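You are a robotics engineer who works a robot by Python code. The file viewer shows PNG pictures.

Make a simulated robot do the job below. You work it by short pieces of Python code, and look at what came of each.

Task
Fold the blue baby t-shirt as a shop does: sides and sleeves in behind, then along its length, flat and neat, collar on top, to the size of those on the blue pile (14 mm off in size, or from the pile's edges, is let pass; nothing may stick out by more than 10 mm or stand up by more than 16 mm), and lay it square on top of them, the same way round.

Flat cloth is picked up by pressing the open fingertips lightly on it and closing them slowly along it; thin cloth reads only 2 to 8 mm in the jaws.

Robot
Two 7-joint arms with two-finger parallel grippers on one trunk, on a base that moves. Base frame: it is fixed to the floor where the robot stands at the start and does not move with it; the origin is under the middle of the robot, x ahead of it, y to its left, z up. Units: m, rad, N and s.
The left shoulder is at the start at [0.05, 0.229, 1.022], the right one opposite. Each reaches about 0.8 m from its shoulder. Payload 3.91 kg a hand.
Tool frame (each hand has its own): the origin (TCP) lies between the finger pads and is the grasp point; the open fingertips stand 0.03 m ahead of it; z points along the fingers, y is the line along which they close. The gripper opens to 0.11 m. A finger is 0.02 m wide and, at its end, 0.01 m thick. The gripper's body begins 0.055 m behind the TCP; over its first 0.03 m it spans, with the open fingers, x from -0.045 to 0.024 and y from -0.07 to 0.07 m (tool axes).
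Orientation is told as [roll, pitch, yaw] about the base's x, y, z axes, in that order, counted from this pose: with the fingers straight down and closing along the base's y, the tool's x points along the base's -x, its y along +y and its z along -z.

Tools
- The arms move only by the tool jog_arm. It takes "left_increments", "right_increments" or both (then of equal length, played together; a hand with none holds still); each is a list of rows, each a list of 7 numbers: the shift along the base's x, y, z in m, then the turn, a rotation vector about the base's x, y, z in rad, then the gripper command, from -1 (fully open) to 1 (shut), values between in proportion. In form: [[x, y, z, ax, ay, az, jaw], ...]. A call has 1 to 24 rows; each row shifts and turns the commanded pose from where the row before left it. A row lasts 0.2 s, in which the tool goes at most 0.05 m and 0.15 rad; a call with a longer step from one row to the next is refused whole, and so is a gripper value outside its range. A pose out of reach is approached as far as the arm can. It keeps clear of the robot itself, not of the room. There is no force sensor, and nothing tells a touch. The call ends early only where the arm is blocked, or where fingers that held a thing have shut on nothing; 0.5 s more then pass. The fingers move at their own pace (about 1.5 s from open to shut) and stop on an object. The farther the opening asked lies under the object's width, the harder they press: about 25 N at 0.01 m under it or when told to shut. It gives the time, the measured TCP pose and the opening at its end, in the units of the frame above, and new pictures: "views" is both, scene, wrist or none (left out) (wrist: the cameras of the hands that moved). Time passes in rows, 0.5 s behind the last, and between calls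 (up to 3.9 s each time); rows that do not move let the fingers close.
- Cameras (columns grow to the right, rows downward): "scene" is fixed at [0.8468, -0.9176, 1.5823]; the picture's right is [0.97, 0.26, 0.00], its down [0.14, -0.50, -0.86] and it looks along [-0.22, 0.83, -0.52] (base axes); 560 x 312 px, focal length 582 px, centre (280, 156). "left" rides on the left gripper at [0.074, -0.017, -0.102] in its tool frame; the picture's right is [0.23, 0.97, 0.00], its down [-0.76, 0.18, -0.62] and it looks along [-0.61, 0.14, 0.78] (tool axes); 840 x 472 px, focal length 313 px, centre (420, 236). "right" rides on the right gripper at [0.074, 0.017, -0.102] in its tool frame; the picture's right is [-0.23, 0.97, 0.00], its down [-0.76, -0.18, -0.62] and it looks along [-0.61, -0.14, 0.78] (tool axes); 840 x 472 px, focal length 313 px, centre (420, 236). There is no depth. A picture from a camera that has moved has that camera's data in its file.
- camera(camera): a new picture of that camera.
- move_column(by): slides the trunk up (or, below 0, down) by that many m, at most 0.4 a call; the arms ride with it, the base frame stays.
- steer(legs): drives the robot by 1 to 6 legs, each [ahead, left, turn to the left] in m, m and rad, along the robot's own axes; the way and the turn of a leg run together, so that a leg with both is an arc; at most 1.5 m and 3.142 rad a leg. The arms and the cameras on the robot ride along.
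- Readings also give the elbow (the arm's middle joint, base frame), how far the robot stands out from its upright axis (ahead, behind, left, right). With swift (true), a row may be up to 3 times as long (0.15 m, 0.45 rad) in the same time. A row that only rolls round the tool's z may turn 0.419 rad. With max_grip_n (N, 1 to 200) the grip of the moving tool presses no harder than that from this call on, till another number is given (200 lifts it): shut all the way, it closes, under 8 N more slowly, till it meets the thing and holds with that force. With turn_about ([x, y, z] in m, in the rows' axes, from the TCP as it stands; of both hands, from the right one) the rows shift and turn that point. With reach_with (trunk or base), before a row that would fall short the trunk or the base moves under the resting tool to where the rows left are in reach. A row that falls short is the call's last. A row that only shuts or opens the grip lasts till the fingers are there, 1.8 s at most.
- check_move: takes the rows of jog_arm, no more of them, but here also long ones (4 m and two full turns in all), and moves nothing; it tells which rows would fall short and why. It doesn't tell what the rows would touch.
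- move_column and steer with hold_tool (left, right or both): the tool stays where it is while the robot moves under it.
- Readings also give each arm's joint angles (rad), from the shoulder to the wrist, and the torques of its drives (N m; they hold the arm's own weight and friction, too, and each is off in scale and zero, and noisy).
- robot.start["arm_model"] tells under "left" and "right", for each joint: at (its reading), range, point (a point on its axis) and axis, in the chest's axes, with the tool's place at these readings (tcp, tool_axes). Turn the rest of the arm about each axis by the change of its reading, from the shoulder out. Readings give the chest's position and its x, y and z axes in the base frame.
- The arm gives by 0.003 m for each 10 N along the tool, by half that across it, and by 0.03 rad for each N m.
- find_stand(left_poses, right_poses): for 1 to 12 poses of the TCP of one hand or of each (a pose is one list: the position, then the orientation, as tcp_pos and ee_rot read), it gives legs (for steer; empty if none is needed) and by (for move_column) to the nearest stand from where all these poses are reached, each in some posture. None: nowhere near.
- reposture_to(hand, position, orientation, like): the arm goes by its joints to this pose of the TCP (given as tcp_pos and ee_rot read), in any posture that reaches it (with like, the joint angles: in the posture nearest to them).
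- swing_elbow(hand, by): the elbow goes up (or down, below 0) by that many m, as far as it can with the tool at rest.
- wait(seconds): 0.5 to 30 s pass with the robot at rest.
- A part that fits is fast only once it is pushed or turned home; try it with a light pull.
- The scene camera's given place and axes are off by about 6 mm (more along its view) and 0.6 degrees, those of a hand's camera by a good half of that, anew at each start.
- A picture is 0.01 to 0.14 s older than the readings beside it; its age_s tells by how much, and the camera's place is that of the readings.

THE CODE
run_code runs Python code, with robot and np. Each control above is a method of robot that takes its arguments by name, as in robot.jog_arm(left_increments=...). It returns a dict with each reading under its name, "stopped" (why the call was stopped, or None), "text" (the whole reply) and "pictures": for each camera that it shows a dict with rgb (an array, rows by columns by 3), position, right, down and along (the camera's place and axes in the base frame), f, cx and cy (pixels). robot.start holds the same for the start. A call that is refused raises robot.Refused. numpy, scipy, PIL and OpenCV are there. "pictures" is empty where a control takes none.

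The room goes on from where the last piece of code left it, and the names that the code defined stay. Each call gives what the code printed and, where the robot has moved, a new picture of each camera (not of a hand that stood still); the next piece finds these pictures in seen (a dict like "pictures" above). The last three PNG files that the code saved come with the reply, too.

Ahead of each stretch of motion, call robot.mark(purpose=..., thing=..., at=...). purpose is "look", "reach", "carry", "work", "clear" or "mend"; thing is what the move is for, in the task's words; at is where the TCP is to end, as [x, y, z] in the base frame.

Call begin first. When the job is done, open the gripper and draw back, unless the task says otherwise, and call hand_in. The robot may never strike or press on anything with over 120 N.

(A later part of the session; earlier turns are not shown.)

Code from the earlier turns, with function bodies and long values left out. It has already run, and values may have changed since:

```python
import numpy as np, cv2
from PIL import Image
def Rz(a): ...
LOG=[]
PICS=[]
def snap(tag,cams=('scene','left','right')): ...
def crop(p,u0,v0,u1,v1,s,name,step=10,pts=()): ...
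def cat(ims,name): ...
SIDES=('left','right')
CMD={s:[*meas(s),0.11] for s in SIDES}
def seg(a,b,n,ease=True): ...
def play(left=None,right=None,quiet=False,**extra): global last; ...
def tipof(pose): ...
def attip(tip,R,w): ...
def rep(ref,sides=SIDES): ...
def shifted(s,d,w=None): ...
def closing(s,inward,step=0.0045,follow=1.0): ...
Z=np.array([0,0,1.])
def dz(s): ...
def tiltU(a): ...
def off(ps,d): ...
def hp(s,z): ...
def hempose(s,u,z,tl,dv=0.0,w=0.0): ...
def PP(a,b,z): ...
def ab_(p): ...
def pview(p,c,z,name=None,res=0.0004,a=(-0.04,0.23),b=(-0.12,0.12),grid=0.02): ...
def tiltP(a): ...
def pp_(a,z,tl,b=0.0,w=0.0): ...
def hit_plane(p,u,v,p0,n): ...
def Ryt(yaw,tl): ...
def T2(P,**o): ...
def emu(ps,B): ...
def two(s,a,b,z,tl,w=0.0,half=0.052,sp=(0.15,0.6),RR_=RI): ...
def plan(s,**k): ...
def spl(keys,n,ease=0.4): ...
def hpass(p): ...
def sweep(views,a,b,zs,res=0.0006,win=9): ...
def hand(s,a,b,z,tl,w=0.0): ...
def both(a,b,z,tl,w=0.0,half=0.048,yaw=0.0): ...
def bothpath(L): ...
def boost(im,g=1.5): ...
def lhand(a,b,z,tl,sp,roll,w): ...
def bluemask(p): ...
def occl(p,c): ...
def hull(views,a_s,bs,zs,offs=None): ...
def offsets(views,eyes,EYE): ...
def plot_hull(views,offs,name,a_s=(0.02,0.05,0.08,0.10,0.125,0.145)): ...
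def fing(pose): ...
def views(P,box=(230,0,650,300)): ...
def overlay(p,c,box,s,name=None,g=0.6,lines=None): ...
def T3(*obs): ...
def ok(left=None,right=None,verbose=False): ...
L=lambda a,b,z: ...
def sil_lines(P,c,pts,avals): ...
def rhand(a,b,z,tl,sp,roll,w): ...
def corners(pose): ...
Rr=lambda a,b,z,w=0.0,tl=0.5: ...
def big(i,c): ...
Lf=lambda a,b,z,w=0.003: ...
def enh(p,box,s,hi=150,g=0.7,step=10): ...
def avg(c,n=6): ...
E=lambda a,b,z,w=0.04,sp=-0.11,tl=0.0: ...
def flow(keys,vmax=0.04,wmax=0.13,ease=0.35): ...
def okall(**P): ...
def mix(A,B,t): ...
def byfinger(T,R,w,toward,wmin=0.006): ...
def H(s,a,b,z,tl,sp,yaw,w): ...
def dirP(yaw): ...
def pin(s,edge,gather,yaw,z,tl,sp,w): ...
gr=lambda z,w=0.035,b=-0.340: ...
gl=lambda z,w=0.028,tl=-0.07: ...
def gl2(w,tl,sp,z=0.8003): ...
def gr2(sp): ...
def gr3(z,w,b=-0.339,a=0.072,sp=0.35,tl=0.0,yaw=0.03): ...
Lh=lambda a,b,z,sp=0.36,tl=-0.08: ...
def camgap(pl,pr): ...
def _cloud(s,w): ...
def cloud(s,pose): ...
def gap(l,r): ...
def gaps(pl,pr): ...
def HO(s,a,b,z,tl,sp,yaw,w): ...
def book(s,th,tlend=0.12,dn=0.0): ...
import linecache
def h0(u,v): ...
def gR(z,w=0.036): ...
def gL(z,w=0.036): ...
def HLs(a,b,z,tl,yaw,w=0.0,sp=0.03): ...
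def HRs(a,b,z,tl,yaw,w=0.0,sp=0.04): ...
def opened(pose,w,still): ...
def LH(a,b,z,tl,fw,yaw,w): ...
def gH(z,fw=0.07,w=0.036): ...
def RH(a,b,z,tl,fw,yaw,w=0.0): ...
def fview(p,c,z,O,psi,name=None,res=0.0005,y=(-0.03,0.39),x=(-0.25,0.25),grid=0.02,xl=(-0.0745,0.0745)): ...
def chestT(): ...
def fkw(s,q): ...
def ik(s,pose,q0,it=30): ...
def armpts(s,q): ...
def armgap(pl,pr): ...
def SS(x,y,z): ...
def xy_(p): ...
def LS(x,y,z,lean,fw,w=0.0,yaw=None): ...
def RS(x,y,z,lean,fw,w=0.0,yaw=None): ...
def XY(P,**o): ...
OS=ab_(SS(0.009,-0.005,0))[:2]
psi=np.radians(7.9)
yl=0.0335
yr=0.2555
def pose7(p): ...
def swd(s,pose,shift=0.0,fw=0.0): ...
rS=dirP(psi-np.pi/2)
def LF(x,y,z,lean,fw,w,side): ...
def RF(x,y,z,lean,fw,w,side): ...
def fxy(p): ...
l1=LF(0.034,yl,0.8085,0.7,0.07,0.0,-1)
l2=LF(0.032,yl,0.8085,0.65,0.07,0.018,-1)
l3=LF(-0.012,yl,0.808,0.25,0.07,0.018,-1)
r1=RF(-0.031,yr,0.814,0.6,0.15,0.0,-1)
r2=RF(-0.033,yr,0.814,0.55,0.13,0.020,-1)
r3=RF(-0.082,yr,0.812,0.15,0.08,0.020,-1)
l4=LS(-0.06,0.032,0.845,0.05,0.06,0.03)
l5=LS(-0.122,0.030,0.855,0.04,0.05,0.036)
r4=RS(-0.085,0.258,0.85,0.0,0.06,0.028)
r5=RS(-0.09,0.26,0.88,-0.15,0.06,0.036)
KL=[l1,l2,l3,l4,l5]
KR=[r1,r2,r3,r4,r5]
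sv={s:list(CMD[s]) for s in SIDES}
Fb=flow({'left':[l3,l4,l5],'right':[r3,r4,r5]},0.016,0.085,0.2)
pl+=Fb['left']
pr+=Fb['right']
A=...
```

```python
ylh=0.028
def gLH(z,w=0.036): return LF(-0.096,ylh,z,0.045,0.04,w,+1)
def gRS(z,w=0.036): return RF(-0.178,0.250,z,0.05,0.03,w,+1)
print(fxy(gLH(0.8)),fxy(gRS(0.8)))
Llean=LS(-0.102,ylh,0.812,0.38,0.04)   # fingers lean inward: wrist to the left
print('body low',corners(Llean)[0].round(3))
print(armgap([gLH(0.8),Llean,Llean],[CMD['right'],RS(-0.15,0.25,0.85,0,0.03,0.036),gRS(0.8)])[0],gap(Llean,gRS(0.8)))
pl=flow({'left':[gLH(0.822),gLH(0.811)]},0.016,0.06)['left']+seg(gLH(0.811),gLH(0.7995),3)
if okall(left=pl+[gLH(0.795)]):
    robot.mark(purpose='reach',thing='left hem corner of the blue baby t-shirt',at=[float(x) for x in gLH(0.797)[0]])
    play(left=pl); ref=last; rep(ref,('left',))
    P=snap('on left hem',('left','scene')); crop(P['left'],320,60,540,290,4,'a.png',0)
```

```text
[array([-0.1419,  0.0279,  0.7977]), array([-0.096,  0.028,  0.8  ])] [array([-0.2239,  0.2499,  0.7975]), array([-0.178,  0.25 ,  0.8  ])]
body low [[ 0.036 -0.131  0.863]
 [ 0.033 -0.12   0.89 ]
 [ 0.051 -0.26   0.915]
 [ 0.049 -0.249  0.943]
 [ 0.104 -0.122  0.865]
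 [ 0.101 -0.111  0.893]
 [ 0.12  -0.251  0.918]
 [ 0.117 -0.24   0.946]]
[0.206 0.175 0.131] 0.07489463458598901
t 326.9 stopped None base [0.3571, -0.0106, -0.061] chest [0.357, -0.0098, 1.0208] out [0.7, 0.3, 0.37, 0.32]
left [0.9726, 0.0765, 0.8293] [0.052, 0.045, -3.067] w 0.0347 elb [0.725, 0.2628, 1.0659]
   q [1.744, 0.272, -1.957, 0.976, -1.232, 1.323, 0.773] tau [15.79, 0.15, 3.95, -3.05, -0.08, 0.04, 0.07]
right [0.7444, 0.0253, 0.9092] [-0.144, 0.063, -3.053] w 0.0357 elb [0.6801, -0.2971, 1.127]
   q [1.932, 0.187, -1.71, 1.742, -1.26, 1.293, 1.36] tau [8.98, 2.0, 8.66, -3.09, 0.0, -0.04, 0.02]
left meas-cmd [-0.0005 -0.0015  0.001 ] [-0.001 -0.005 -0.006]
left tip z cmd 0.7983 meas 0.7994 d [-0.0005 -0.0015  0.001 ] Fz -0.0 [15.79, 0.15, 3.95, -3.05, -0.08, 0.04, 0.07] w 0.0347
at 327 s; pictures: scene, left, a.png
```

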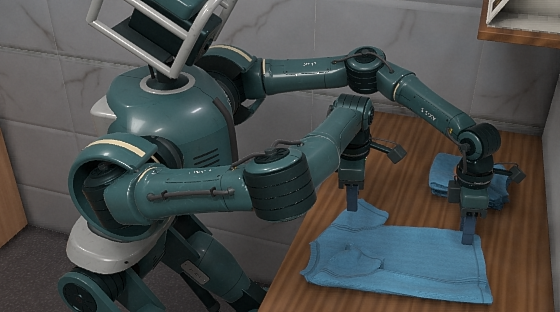

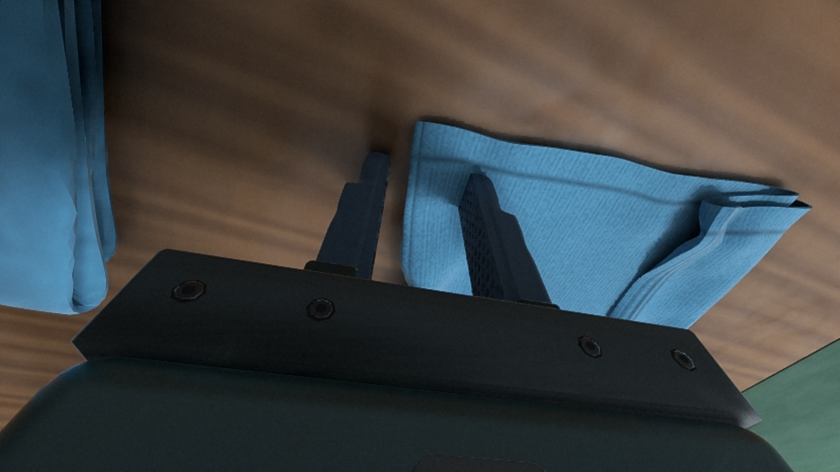

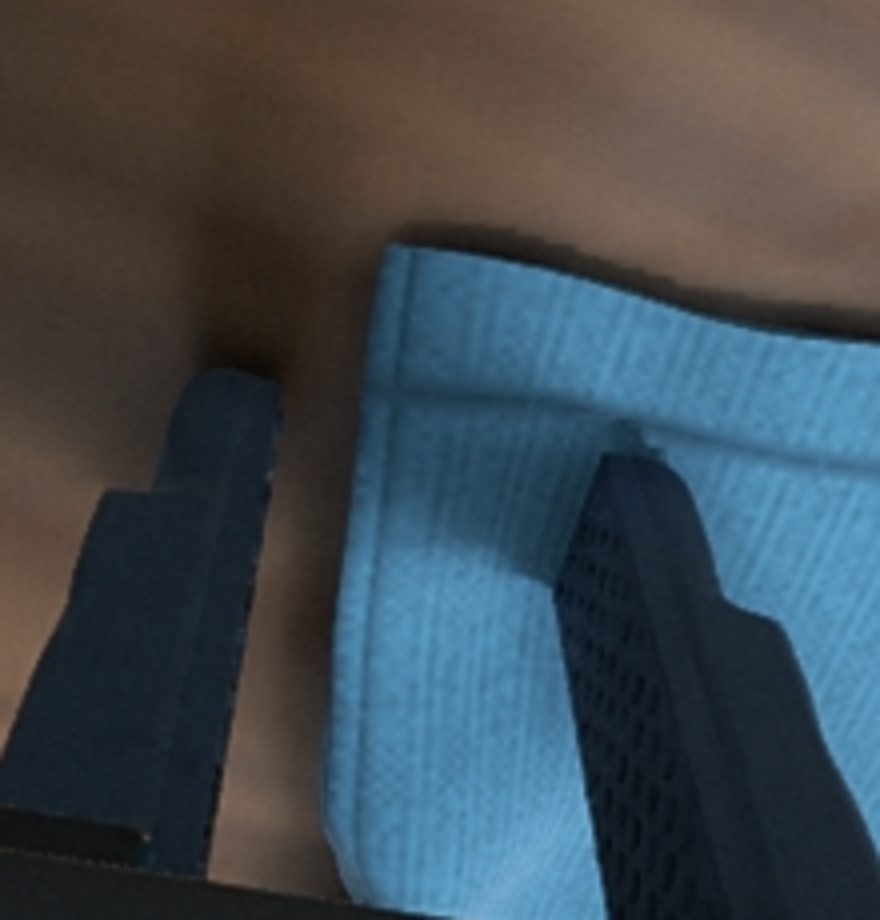

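```python
play(left=[shifted('left',-Z*0.003)],quiet=True); rep(ref,('left',))
if dz('left')>0.002:
    play(left=closing('left',rS),quiet=True); rep(ref,('left',))
    P=snap('pinch left hem',('left','scene'))
    crop(P['left'],320,60,540,290,4,'a.png',0)
    print(xy_(tipof(CMD['left'])))
```

```text
left tip z cmd 0.7953 meas 0.7992 d [-0.0005 -0.0014  0.0038] Fz 3.6 [13.71, -0.51, 3.07, -2.83, -0.15, -0.03, 0.14] w 0.0347
left tip z cmd 0.7953 meas 0.7997 d [ 0.0002 -0.0011  0.0043] Fz 5.3 [13.2, 0.06, 2.39, -2.23, -0.15, 0.21, 0.11] w 0.0024
[-0.1035  0.028   0.7953]
at 330 s; pictures: scene, left, a.png
```

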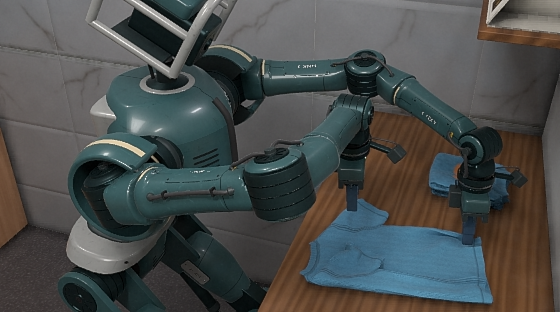

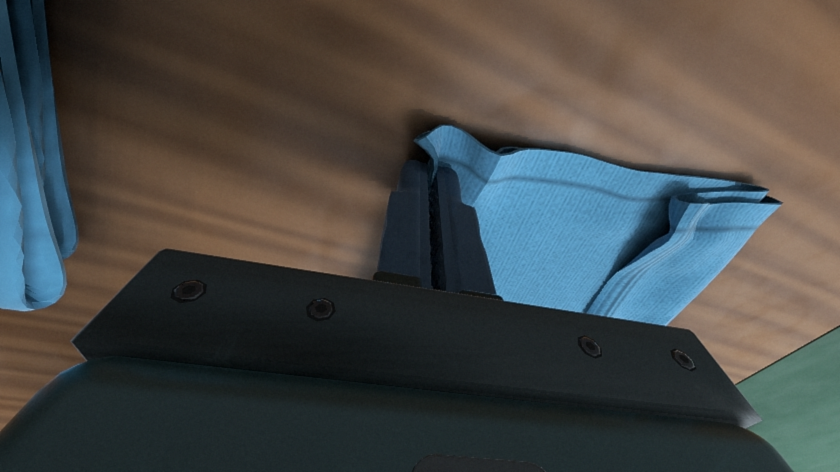

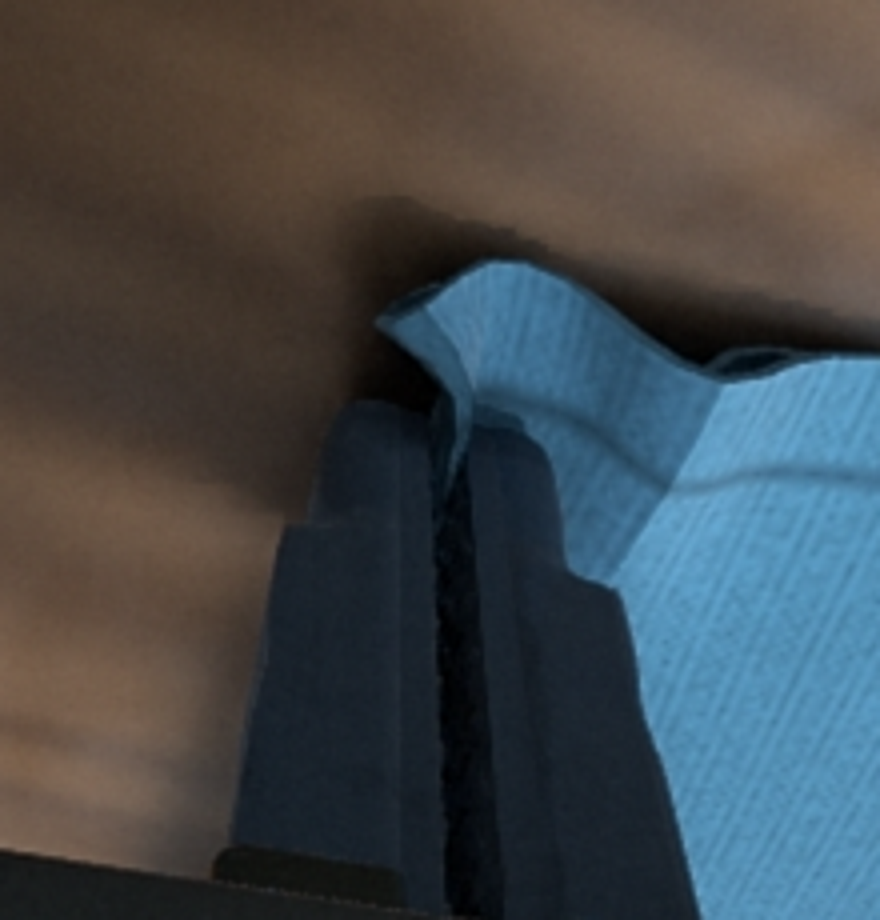

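```python
Llean=LS(-0.108,ylh,0.812,0.44,0.03)
def gRS(z,w=0.036): return RF(-0.178,0.249,z,0.04,0.02,w,+1)
KL=[mix(CMD['left'],Llean,0.7),Llean];KR=[RS(-0.155,0.252,0.86,-0.05,0.04,0.036),gRS(0.822)]
F=flow({'left':KL,'right':KR},0.022,0.07)
F['right']+=seg(gRS(0.822),gRS(0.8015),4);F['left']+=[Llean]*4
g=gaps(F['left'],F['right']);ag=armgap(F['left'][::2]+[Llean],F['right'][::2]+[gRS(0.799)])[0];print(len(g),g.min(),ag,corners(Llean)[0][[0,4]].round(3))
if g.min()>0.03 and ag.min()>0.13 and okall(**F):
    robot.mark(purpose='reach',thing='left sleeve of the blue baby t-shirt',at=[float(x) for x in gRS(0.80)[0]])
    play(**F); ref=last; rep(ref,('right',))
    P=snap('on left cuff (right hand)'); crop(P['right'],300,60,540,290,4,'a.png',0)
```

```text
11 0.07 [0.192 0.181 0.162 0.14  0.14  0.14  0.14 ] [[ 0.035 -0.122  0.857]
 [ 0.103 -0.113  0.859]]
t 332.4 stopped None base [0.357, -0.0106, -0.061] chest [0.3568, -0.0099, 1.0209] out [0.7, 0.3, 0.42, 0.3]
left [0.9732, 0.0776, 0.8403] [0.44, 0.033, -3.058] w 0.0024 elb [0.712, 0.323, 1.0418]
   q [1.658, 0.476, -1.778, 1.084, -1.093, 1.154, 0.639] tau [16.14, -0.56, 5.1, -1.65, 0.23, -0.11, 0.11]
right [0.7466, 0.1423, 0.8318] [0.042, 0.021, -3.053] w 0.0357 elb [0.6801, -0.1379, 1.0818]
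   q [1.805, -0.337, -1.827, 1.211, -1.271, 1.382, 1.339] tau [7.79, 2.22, 6.04, -1.85, -0.1, -0.05, 0.03]
left meas-cmd [-0.0002 -0.0008  0.0012] [ 0.004 -0.003  0.003]
right meas-cmd [-0.0002  0.0005  0.0013] [ 0.001 -0.001  0.008]
right tip z cmd 0.8005 meas 0.8018 d [-0.0002  0.0005  0.0013] Fz -0.0 [7.79, 2.22, 6.04, -1.85, -0.1, -0.05, 0.03] w 0.0357
at 332 s; pictures: scene, right, left, a.png
```

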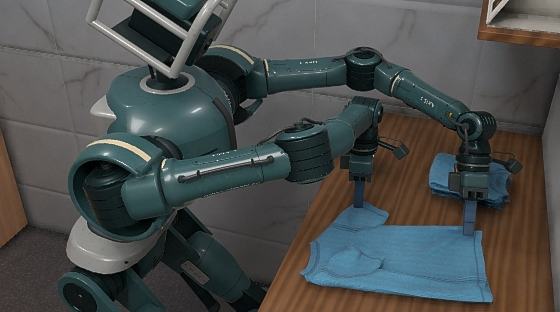

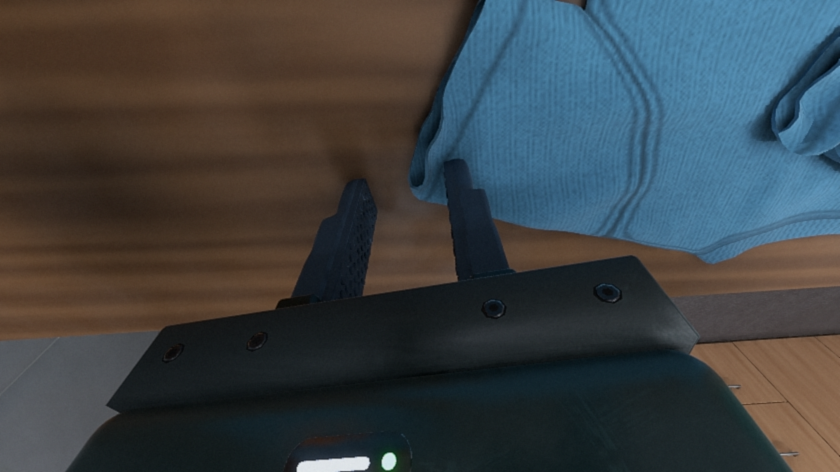

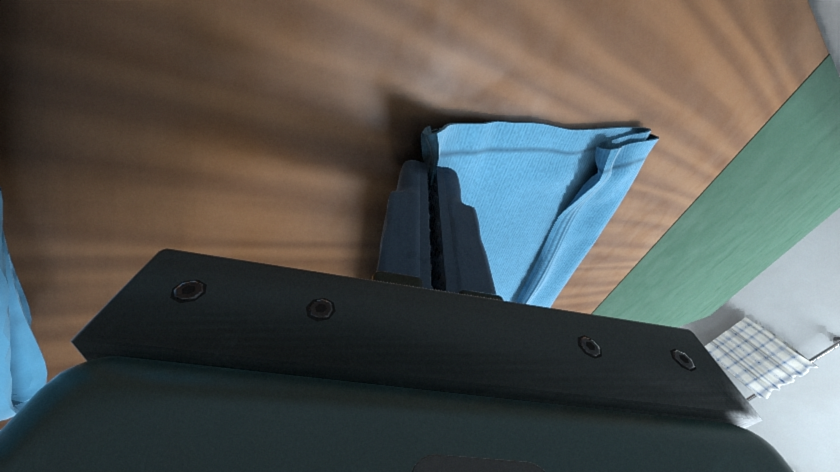

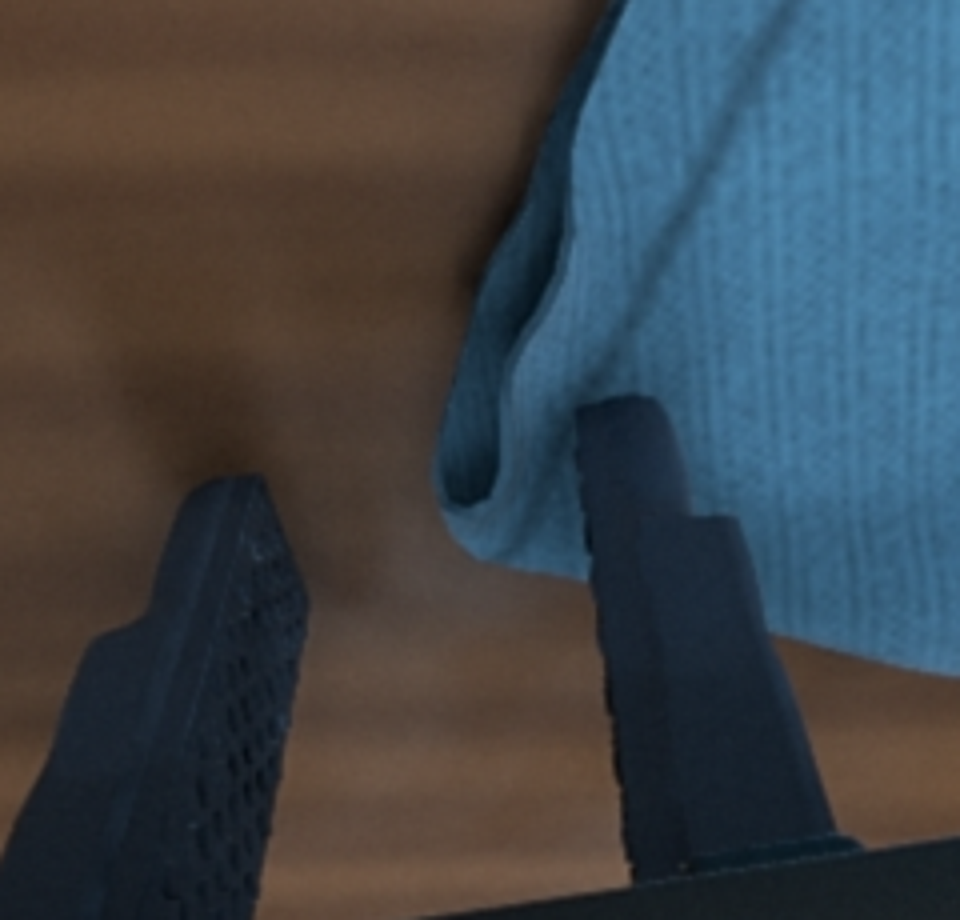

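```python
play(right=[shifted('right',-Z*0.0028)],quiet=True); rep(ref,('right',))
if dz('right')>0.0025:
    play(right=closing('right',rS),quiet=True); rep(ref,('right',))
    A={c:avg(c,3) for c in ('scene','left','right')}; PICS.append(('pinch left cuff 2',A))
    crop(A['right'],300,60,540,290,4,'a.png',0)
    cat([fview(A[c],c,0.805,OS,psi,None,0.0006,(-0.03,0.39),(-0.23,0.12)) for c in ('scene','left','right')],'b.png')
    print(xy_(tipof(CMD['right'])))
```

```text
right tip z cmd 0.7977 meas 0.8018 d [-0.0003  0.0005  0.0041] Fz 8.4 [5.26, 1.63, 3.49, -1.59, -0.05, -0.36, 0.0] w 0.0357
right tip z cmd 0.7977 meas 0.8024 d [0.     0.0019 0.0047] Fz 8.8 [6.1, 1.7, 2.79, -1.51, -0.03, 0.18, 0.01] w 0.0024
[-0.1855  0.249   0.7977]
at 335 s; pictures: scene, right, a.png, b.png
```

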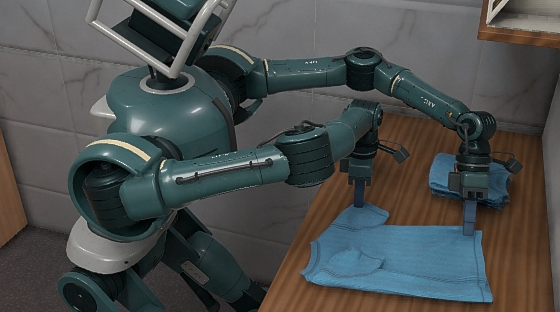

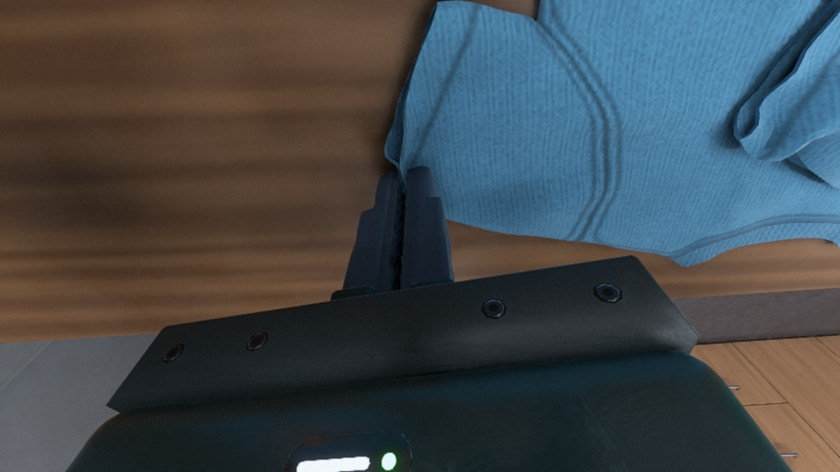

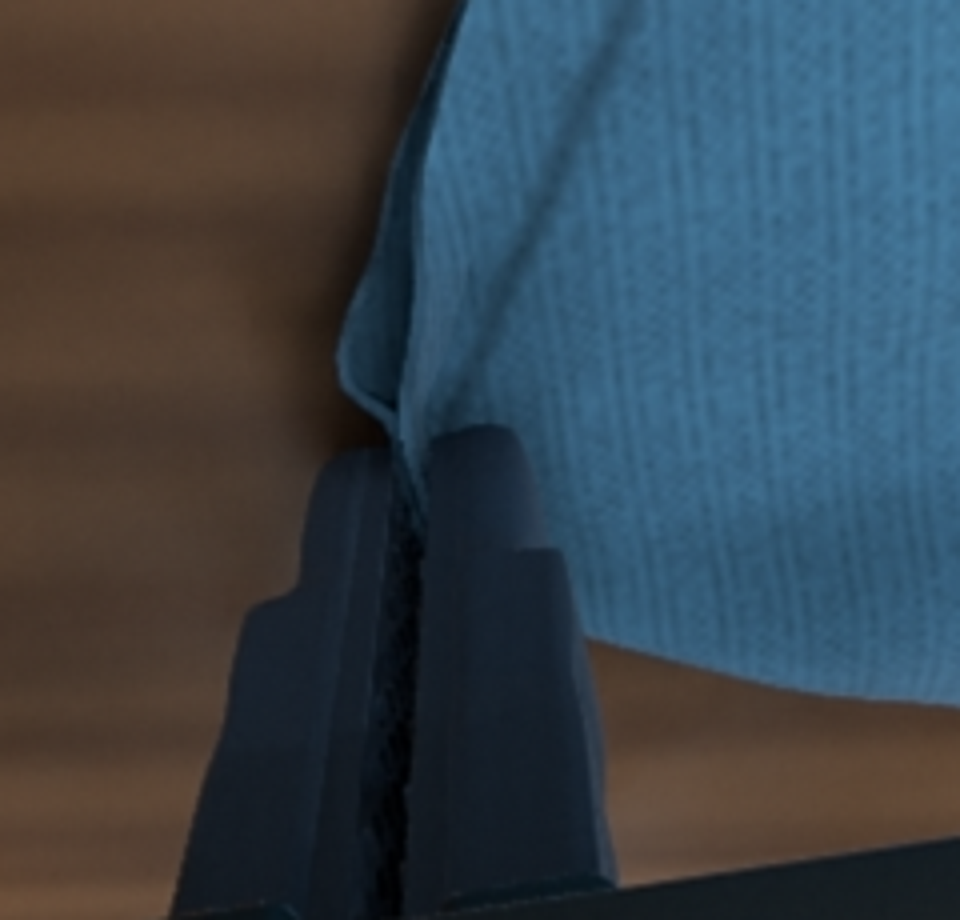

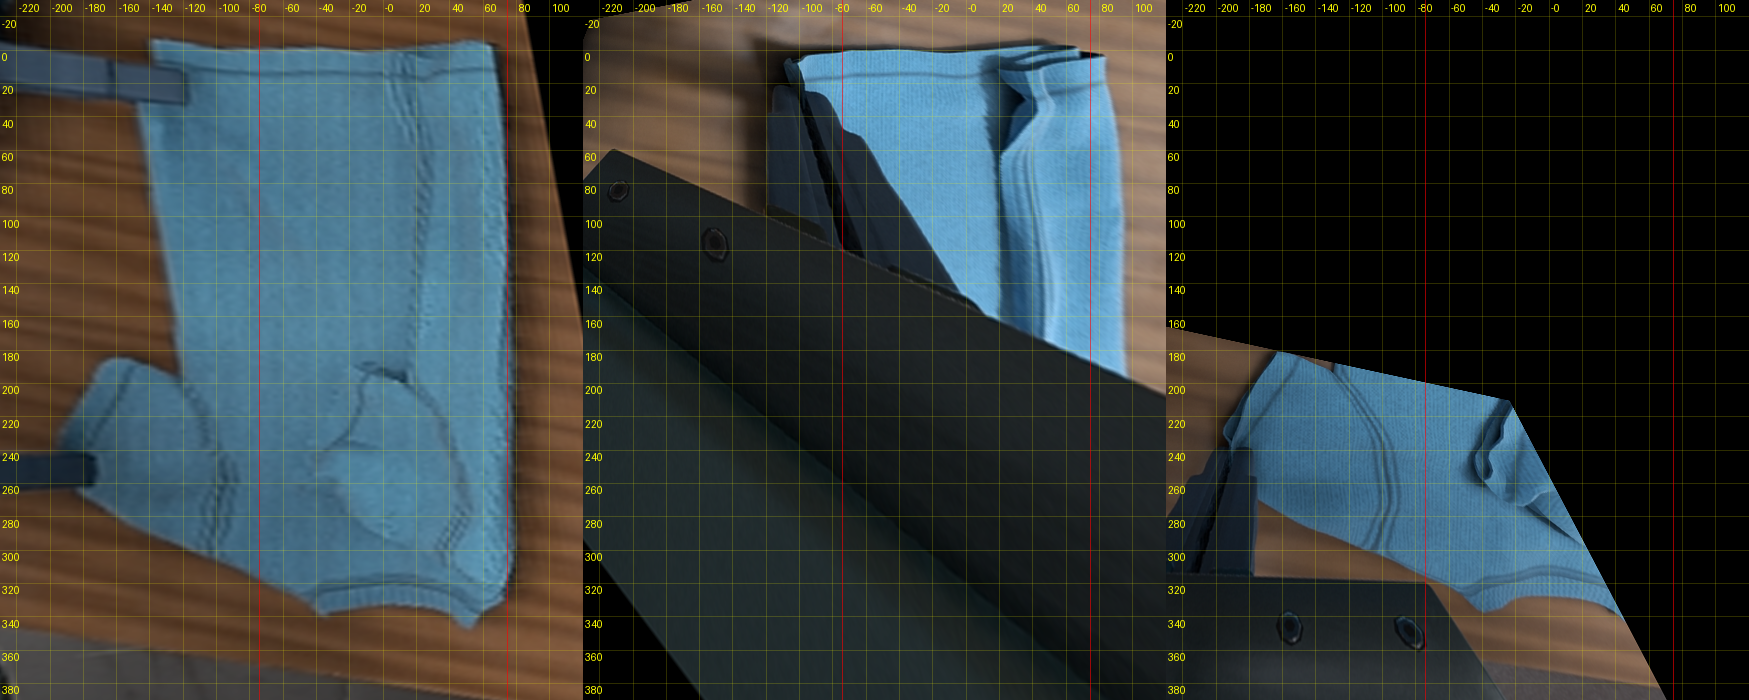

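```python
yr=0.249
hx=[(-0.108,0.813),(-0.105,0.819),(-0.098,0.825),(-0.087,0.829),(-0.074,0.829),(-0.063,0.826),(-0.054,0.821),(-0.047,0.817)]
sx=[(-0.181,0.816),(-0.152,0.857),(-0.112,0.877),(-0.070,0.878),(-0.034,0.866),(-0.006,0.851),(0.014,0.840),(0.028,0.832)]
ln=[0.0,-0.12,-0.32,-0.5,-0.65,-0.72,-0.75,-0.75]; ll=[0.43,0.3,0.1,-0.1,-0.28,-0.43,-0.54,-0.6]; fwl=[0.03,0.04,0.07,0.12,0.2,0.3,0.38,0.42]
KL=[LS(x,ylh,z,l,f) for (x,z),l,f in zip(hx,ll,fwl)]; KR=[RS(x,yr,z,l,f) for (x,z),l,f in zip(sx,ln,np.linspace(0.02,0.08,8))]
F=flow({'left':KL,'right':KR},0.018,0.08)
g=gaps(F['left'],F['right']);ag=armgap(KL,KR)[0];print(len(g),g.min(),ag,[corners(k)[0][:,2].min().round(3) for k in (KL[-1],KR[-1])])
if g.min()>0.03 and ag.min()>0.13 and okall(**F):
    robot.mark(purpose='work',thing='left side and sleeve of the blue baby t-shirt (fold in)',at=[float(x) for x in KR[-1][0]])
    play(**F)
    A={c:avg(c,4) for c in ('scene','left','right')}; PICS.append(('left side over',A))
    cat([fview(A[c],c,0.805,OS,psi,None,0.0005,(-0.03,0.39),(-0.14,0.14)) for c in ('scene','left','right')],'a.png')
```

```text
17 0.046 [0.16  0.179 0.195 0.201 0.199 0.188 0.175 0.168] [np.float64(0.833), np.float64(0.844)]
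t 339.1 stopped None base [0.357, -0.0106, -0.061] chest [0.3571, -0.0097, 1.021] out [0.67, 0.3, 0.3, 0.52]
left [0.9714, -0.0127, 0.8413] [-0.541, 0.417, -3.051] w 0.0024 elb [0.7049, 0.0921, 1.0462]
   q [1.696, -0.297, -2.162, 0.586, -1.599, 1.595, 1.11] tau [15.77, 0.26, 1.46, -4.16, -0.7, 0.52, 0.12]
right [0.7656, -0.1076, 0.8533] [-0.742, 0.089, -3.056] w 0.0024 elb [0.5899, -0.4809, 1.0071]
   q [1.508, 0.887, -1.587, 1.965, -1.173, 0.909, 0.731] tau [8.2, 0.28, 9.25, 0.82, 0.21, -0.31, 0.04]
left meas-cmd [ 0.0002 -0.0012  0.0007] [ 0.002 -0.001 -0.002]
right meas-cmd [-0.0002  0.0004 -0.0008] [ 0.004 -0.009  0.005]
at 339 s; pictures: scene, right, left, a.png
```

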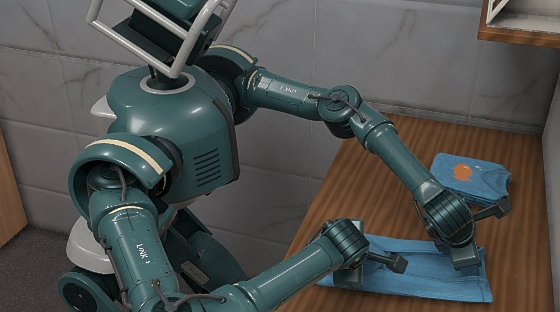

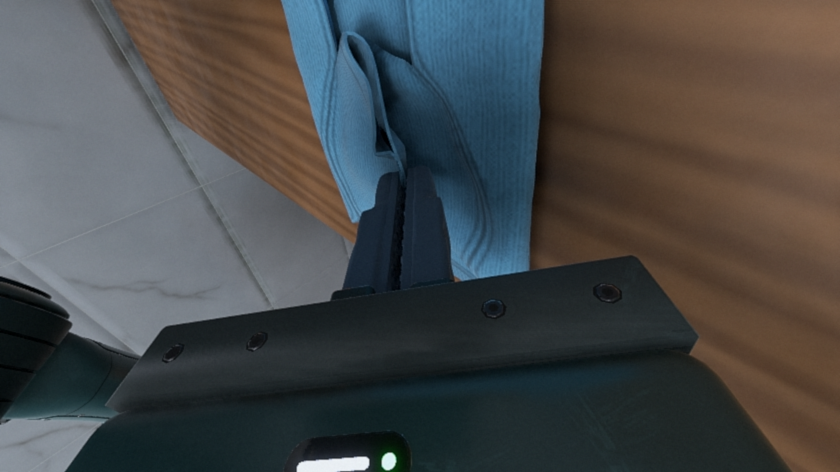

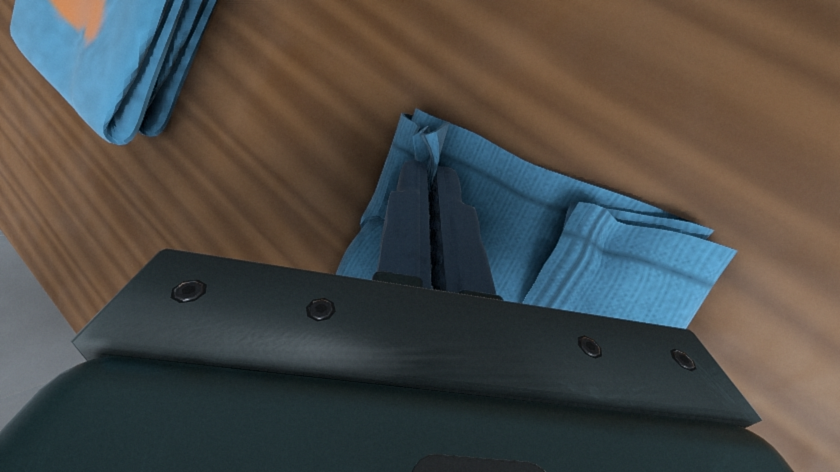

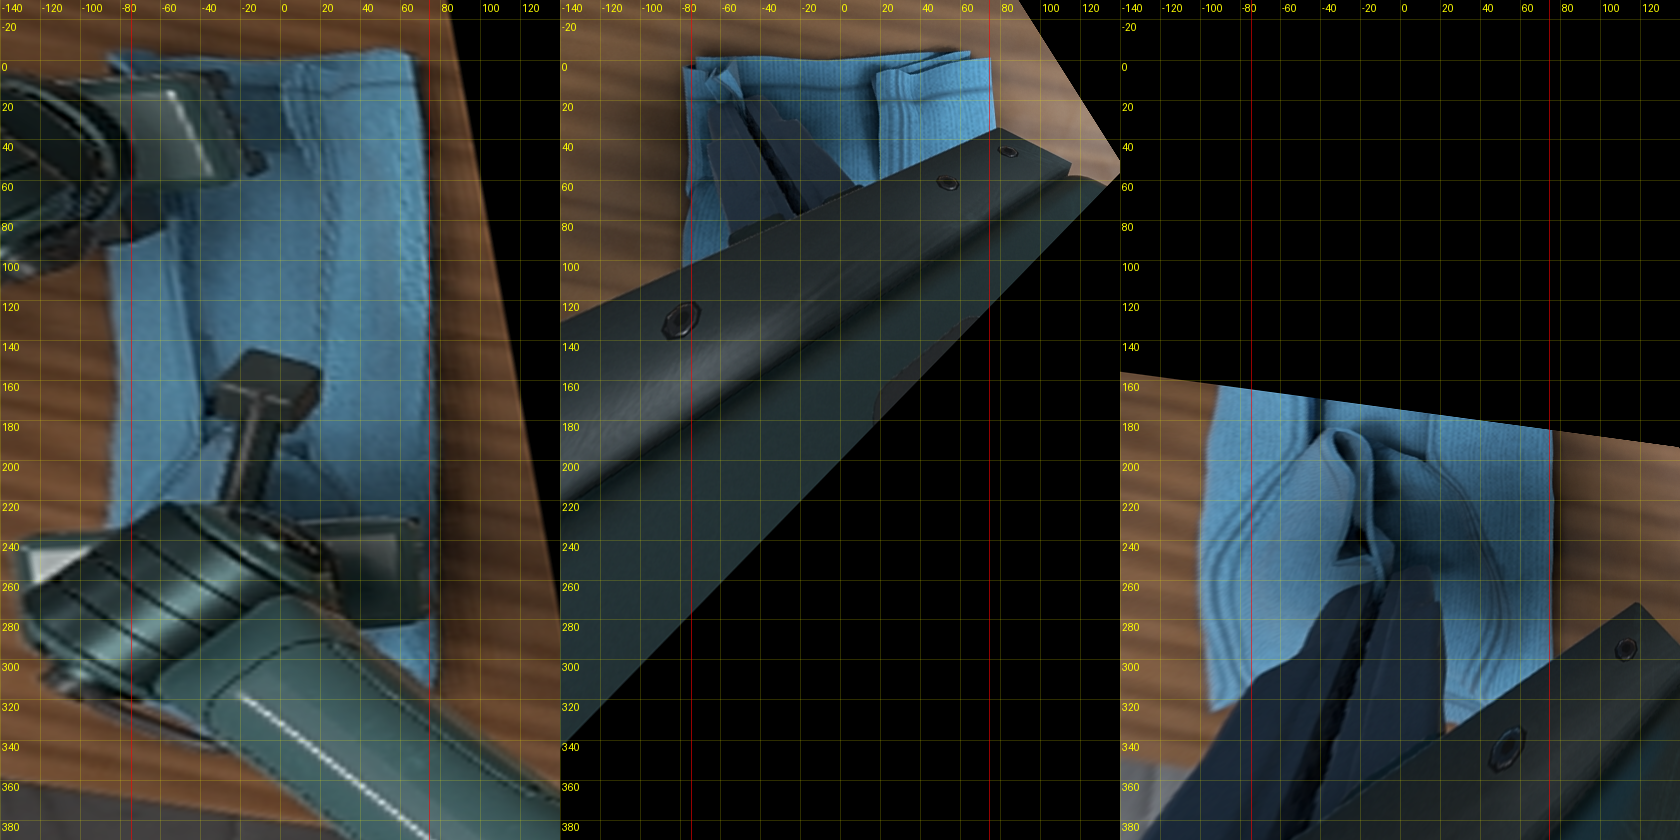

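```python
def G(s,x,y,z,tl,sp,w=0.0,out=False,yaw=None):
    f=HO if out else H
    return attip(SS(x,y,z),f(s,0,0,0,tl,sp,psi if yaw is None else yaw,w)[1],w)
for sp in (0.1,0.2,0.3):
    for tl in (-0.04,0.0,0.05):
        l=G('left',-0.052,0.012,0.80,tl,sp,0.036);r=G('right',0.052,0.012,0.80,tl,sp,0.036)
        lo=G('left',-0.052,0.012,0.80,tl,sp,0.036,True);ro=G('right',0.052,0.012,0.80,tl,sp,0.036,True)
        print(sp,tl,'swd %.3f %.3f'%(swd('left',l),swd('right',r)),'gap in/in %.3f in/out %.3f out/in %.3f out/out %.3f'%(gap(l,r),gap(l,ro),gap(lo,r),gap(lo,ro)))
print(swd('left',CMD['left']),last['left_joint angles'],last['right_joint angles'])
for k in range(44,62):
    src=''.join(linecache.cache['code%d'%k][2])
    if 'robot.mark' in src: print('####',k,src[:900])
```

```text
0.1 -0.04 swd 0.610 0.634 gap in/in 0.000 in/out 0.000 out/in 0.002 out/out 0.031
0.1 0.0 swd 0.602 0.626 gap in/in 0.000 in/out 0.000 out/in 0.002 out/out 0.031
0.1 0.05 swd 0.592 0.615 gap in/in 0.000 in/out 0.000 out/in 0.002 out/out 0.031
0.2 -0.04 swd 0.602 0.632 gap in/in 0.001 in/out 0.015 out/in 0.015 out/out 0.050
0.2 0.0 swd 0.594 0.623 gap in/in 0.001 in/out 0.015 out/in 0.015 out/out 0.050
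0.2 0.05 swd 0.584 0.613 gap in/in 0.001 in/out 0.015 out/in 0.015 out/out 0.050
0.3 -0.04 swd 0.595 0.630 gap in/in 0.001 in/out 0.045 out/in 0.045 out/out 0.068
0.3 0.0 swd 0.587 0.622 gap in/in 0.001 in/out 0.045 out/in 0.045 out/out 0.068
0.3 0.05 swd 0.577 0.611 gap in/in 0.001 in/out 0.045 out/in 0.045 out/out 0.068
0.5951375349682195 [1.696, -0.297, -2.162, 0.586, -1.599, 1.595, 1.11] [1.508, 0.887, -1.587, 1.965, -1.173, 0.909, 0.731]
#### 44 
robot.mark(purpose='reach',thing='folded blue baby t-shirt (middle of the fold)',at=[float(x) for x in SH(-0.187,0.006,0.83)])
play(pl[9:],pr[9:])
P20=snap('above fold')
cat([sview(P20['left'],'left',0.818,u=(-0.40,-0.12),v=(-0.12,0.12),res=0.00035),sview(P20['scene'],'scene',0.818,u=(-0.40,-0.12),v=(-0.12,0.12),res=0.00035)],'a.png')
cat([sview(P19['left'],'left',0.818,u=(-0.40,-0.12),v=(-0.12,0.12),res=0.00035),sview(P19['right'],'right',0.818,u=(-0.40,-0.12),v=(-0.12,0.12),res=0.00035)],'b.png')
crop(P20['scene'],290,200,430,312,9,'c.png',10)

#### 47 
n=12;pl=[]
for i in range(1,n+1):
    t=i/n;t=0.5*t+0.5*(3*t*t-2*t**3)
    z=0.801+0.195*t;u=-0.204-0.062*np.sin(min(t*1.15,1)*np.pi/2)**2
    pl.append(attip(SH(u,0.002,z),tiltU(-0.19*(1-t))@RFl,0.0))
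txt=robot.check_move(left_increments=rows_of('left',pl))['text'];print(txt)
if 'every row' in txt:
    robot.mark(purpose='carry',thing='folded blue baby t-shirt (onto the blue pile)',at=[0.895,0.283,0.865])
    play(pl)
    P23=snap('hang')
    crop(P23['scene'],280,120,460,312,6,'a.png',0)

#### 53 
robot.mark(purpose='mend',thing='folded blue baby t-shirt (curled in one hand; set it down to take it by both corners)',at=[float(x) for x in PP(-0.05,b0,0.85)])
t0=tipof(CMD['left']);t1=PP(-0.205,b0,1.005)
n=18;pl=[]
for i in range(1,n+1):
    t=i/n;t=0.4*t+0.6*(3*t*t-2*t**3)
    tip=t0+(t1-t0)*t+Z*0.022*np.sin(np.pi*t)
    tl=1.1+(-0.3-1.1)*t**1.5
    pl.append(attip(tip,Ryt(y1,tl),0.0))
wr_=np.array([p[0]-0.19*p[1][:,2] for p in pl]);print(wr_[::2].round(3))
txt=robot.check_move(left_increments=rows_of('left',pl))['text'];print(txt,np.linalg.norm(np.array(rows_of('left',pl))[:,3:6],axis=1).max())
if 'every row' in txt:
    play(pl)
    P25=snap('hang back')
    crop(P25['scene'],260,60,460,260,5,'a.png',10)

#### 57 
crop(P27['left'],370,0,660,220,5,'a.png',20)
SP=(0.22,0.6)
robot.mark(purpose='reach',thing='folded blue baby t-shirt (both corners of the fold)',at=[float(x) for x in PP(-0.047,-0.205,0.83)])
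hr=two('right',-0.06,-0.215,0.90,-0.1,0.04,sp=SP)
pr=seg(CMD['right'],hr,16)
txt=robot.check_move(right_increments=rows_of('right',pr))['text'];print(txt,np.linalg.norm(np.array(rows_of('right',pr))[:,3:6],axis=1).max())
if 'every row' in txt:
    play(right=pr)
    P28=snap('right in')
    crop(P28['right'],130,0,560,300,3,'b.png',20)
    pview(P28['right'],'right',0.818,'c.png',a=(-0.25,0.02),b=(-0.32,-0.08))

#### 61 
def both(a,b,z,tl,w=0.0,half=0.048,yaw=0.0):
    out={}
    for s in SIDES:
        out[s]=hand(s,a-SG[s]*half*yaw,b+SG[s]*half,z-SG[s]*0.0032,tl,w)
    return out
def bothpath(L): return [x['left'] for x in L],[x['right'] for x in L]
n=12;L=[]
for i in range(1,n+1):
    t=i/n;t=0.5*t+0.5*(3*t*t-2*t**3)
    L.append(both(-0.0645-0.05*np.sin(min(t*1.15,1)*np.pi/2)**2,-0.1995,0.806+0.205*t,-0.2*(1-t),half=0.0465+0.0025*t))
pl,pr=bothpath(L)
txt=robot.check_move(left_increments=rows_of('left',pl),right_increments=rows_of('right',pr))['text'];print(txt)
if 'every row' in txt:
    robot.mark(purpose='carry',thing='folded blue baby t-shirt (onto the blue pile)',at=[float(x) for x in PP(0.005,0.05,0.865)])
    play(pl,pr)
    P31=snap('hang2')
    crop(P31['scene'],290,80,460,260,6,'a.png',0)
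at 339 s; pictures: none, as the robot has not moved
```

```python
cat([Image.fromarray(PICS[0][1]['left']['rgb']),Image.fromarray(PICS[0][1]['right']['rgb'])],'a.png')
cat([Image.fromarray(PICS[1][1]['left']['rgb']),Image.fromarray(PICS[1][1]['right']['rgb'])],'b.png')
cat([Image.fromarray(PICS[0][1]['scene']['rgb']),Image.fromarray(PICS[1][1]['scene']['rgb']),Image.fromarray(PICS[7][1]['scene']['rgb'])],'c.png')
print([ (r['t'],r['stands out']) for r in LOG[:12]])
print(min(r['stands out'][0] for r in LOG))
```

```text
[(1.8, [0.53, 0.3, 0.39, 0.46]), (5.1, [0.63, 0.3, 0.38, 0.34]), (7.2, [0.65, 0.3, 0.41, 0.34]), (17.8, [0.66, 0.3, 0.39, 0.34]), (20.8, [0.55, 0.3, 0.47, 0.34]), (23.2, [0.62, 0.3, 0.42, 0.32]), (27.6, [0.44, 0.3, 0.5, 0.38]), (30.2, [0.62, 0.3, 0.46, 0.33]), (31.6, [0.62, 0.3, 0.46, 0.34]), (34.5, [0.66, 0.3, 0.43, 0.3]), (44.0, [0.66, 0.3, 0.43, 0.3]), (47.7, [0.48, 0.3, 0.52, 0.31])]
0.37
at 339 s; pictures: a.png, b.png, c.png
```

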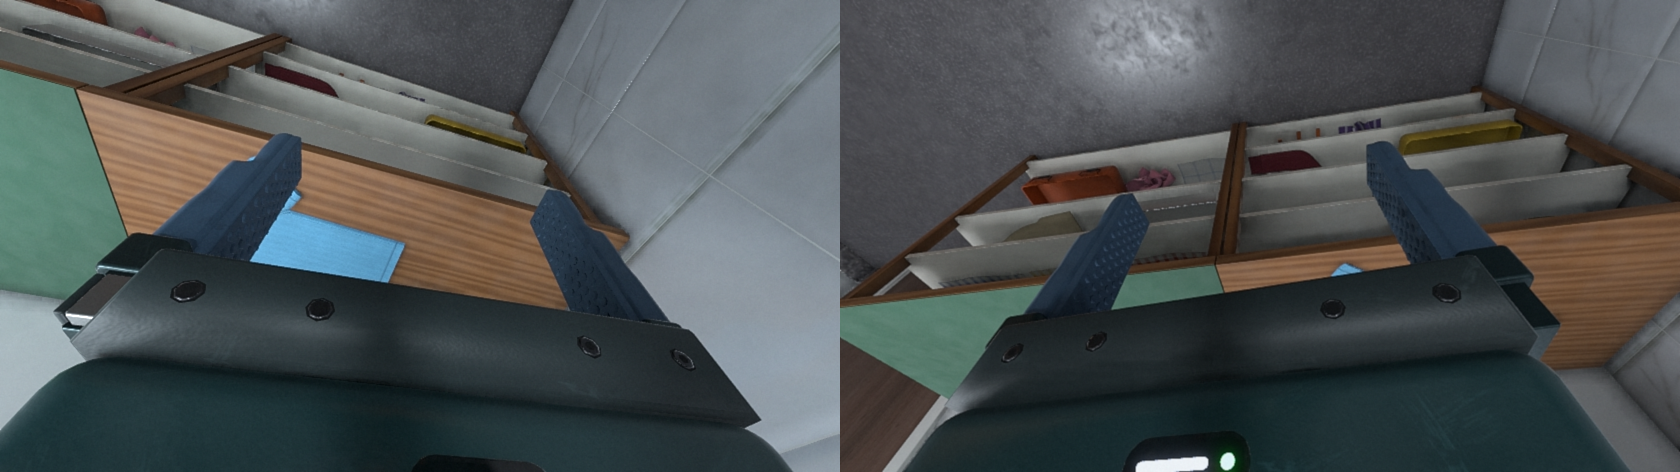

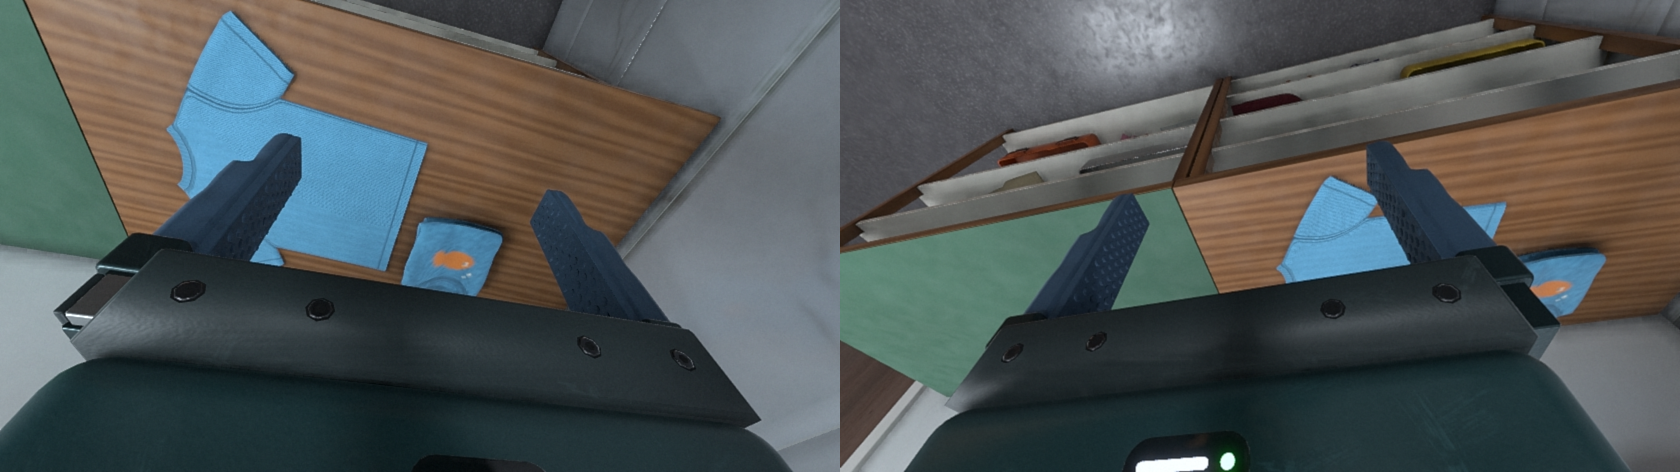

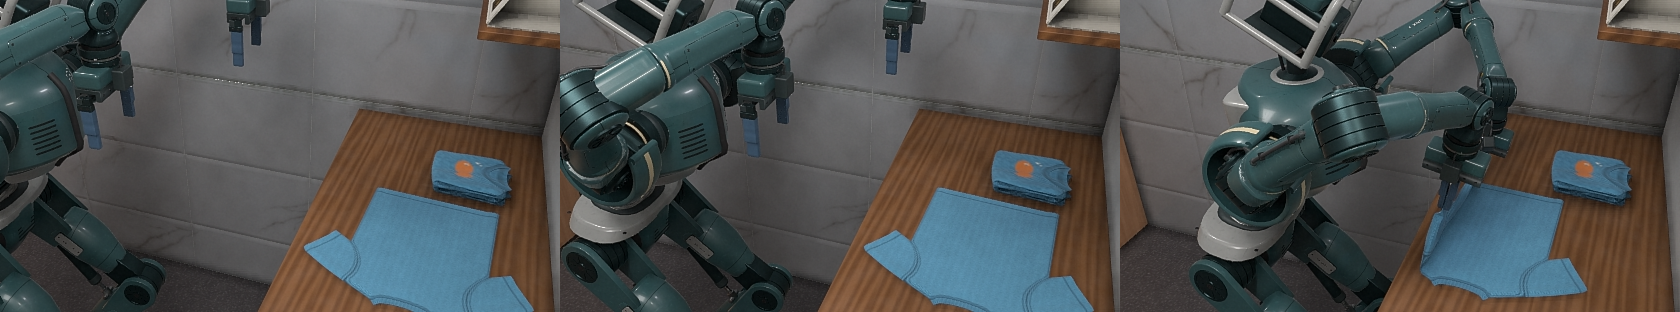

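```python
print(fxy(CMD['left']),fxy(CMD['right']))
l1=LF(-0.040,ylh,0.8085,-0.6,0.42,0.0,+1); l2=LF(-0.038,ylh,0.8085,-0.56,0.40,0.018,+1); l3=LF(0.002,ylh,0.812,-0.2,0.28,0.018,+1)
r1=RF(0.044,yr,0.822,-0.75,0.08,0.0,+1); r2=RF(0.046,yr,0.822,-0.7,0.08,0.020,+1); r3=RF(0.092,yr,0.820,-0.2,0.06,0.020,+1)
print(fxy(l2),fxy(l3),fxy(r2),fxy(r3),[corners(k)[0][:,2].min().round(3) for k in (l1,l2,r1,r2)])
l4=attip(SS(-0.01,0.025,0.85),Rz(0.2)@LS(0,0,0,0.05,0.15)[1],0.026)
r4=attip(SS(0.10,0.235,0.875),Rz(0.15)@RS(0,0,0,-0.15,0.06)[1],0.028)
yHR=psi-np.radians(25)
hovL=G('left',-0.052,0.014,0.86,0.03,0.3,0.036,True); hovR=G('right',0.054,0.014,0.865,0.03,0.35,0.036,False,yHR)
l5=mix(l4,hovL,0.55); l5[0]=l5[0]+Z*0.01; r5=mix(r4,hovR,0.55); r5[0]=r5[0]+Z*0.015
KL=[l1,l2,l3,l4,l5,hovL];KR=[r1,r2,r3,r4,r5,hovR]
print(gaps(KL,KR),armgap(KL,KR),ok(left=KL+[G('left',-0.052,0.014,0.797,0.0,0.3,0.036,True)],right=KR+[G('right',0.054,0.014,0.799,0.0,0.35,0.036,False,yHR)]))
print(swd('right',G('right',0.054,0.014,0.799,0.0,0.35,0.036,False,yHR)))
```

```text
[array([-0.053 ,  0.0295,  0.8203]), array([-0.041 ,  0.0265,  0.8137])] [array([0.0228, 0.2494, 0.8367]), array([0.0332, 0.2486, 0.8273])]
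[array([-0.0625,  0.0335,  0.8209]), array([-0.038 ,  0.028 ,  0.8085])] [array([-0.0256,  0.0294,  0.8163]), array([0.002, 0.028, 0.812])] [array([0.0228, 0.2505, 0.841 ]), array([0.046, 0.249, 0.822])] [array([0.0625, 0.2493, 0.8257]), array([0.092, 0.249, 0.82 ])] [np.float64(0.828), np.float64(0.835), np.float64(0.839), np.float64(0.849)]
[0.051 0.052 0.065 0.084 0.059 0.061] (array([0.172, 0.175, 0.193, 0.232, 0.175, 0.16 ]), array([ 1.73,  0.18, -1.77,  0.77, -1.12,  1.35,  2.25]), array([ 1.65,  0.17, -1.56,  0.73, -1.33,  1.37, -0.73])) True
0.5877995653209551
at 339 s; pictures: scene
```

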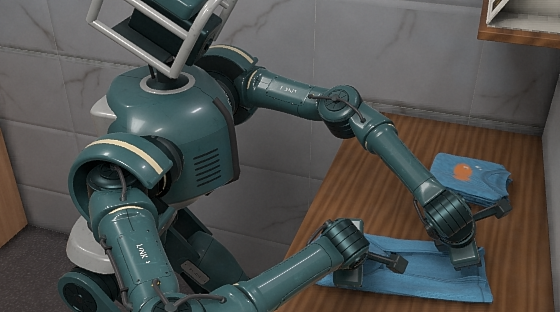

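```python
robot.mark(purpose='work',thing='left side and sleeve of the blue baby t-shirt (lay down)',at=[float(x) for x in r1[0]])
pl=[mix(CMD['left'],l1,t) for t in (0.3,0.7,1)]+[mix(l1,l2,0.5),l2,l2]; pr=[mix(CMD['right'],r1,t) for t in (0.3,0.7,1)]+[mix(r1,r2,0.5),r2,r2]
sv={s:list(CMD[s]) for s in SIDES}; CMD['left']=l2;CMD['right']=r2
Fb=flow({'left':[l3,l4],'right':[r3,r4]},0.016,0.09,0.2); CMD.update(sv)
if okall(left=pl+Fb['left'],right=pr+Fb['right']):
    play(pl,pr,quiet=True)
    robot.mark(purpose='clear',thing='left side of the blue baby t-shirt',at=[float(x) for x in r4[0]])
    play(**Fb)
    A={c:avg(c,4) for c in ('scene','left','right')}; PICS.append(('left side released',A))
    cat([fview(A[c],c,0.805,OS,psi,None,0.0005,(-0.03,0.39),(-0.14,0.14)) for c in ('scene','left','right')],'a.png')
```

```text
t 344.1 stopped None base [0.3571, -0.0106, -0.061] chest [0.3573, -0.0098, 1.0214] out [0.7, 0.3, 0.3, 0.48]
left [0.9812, -0.0324, 0.8797] [0.073, 0.15, -2.862] w 0.0259 elb [0.7248, 0.173, 1.067]
   q [1.731, -0.016, -1.775, 0.733, -1.407, 1.417, 1.072] tau [16.31, 0.64, 3.23, -2.12, -0.19, 0.02, 0.13]
right [0.7845, -0.1623, 0.9048] [-0.143, 0.065, -2.904] w 0.029 elb [0.6193, -0.445, 1.086]
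   q [1.847, 0.723, -1.684, 1.866, -1.306, 1.429, 0.827] tau [8.42, -0.76, 9.17, -1.99, 0.05, -0.06, 0.02]
left meas-cmd [-0.0001 -0.0014  0.0001] [-0.002 -0.002 -0.003]
right meas-cmd [-0.0004  0.0006  0.0002] [ 0.003 -0.005  0.007]
at 344 s; pictures: scene, right, left, a.png
```

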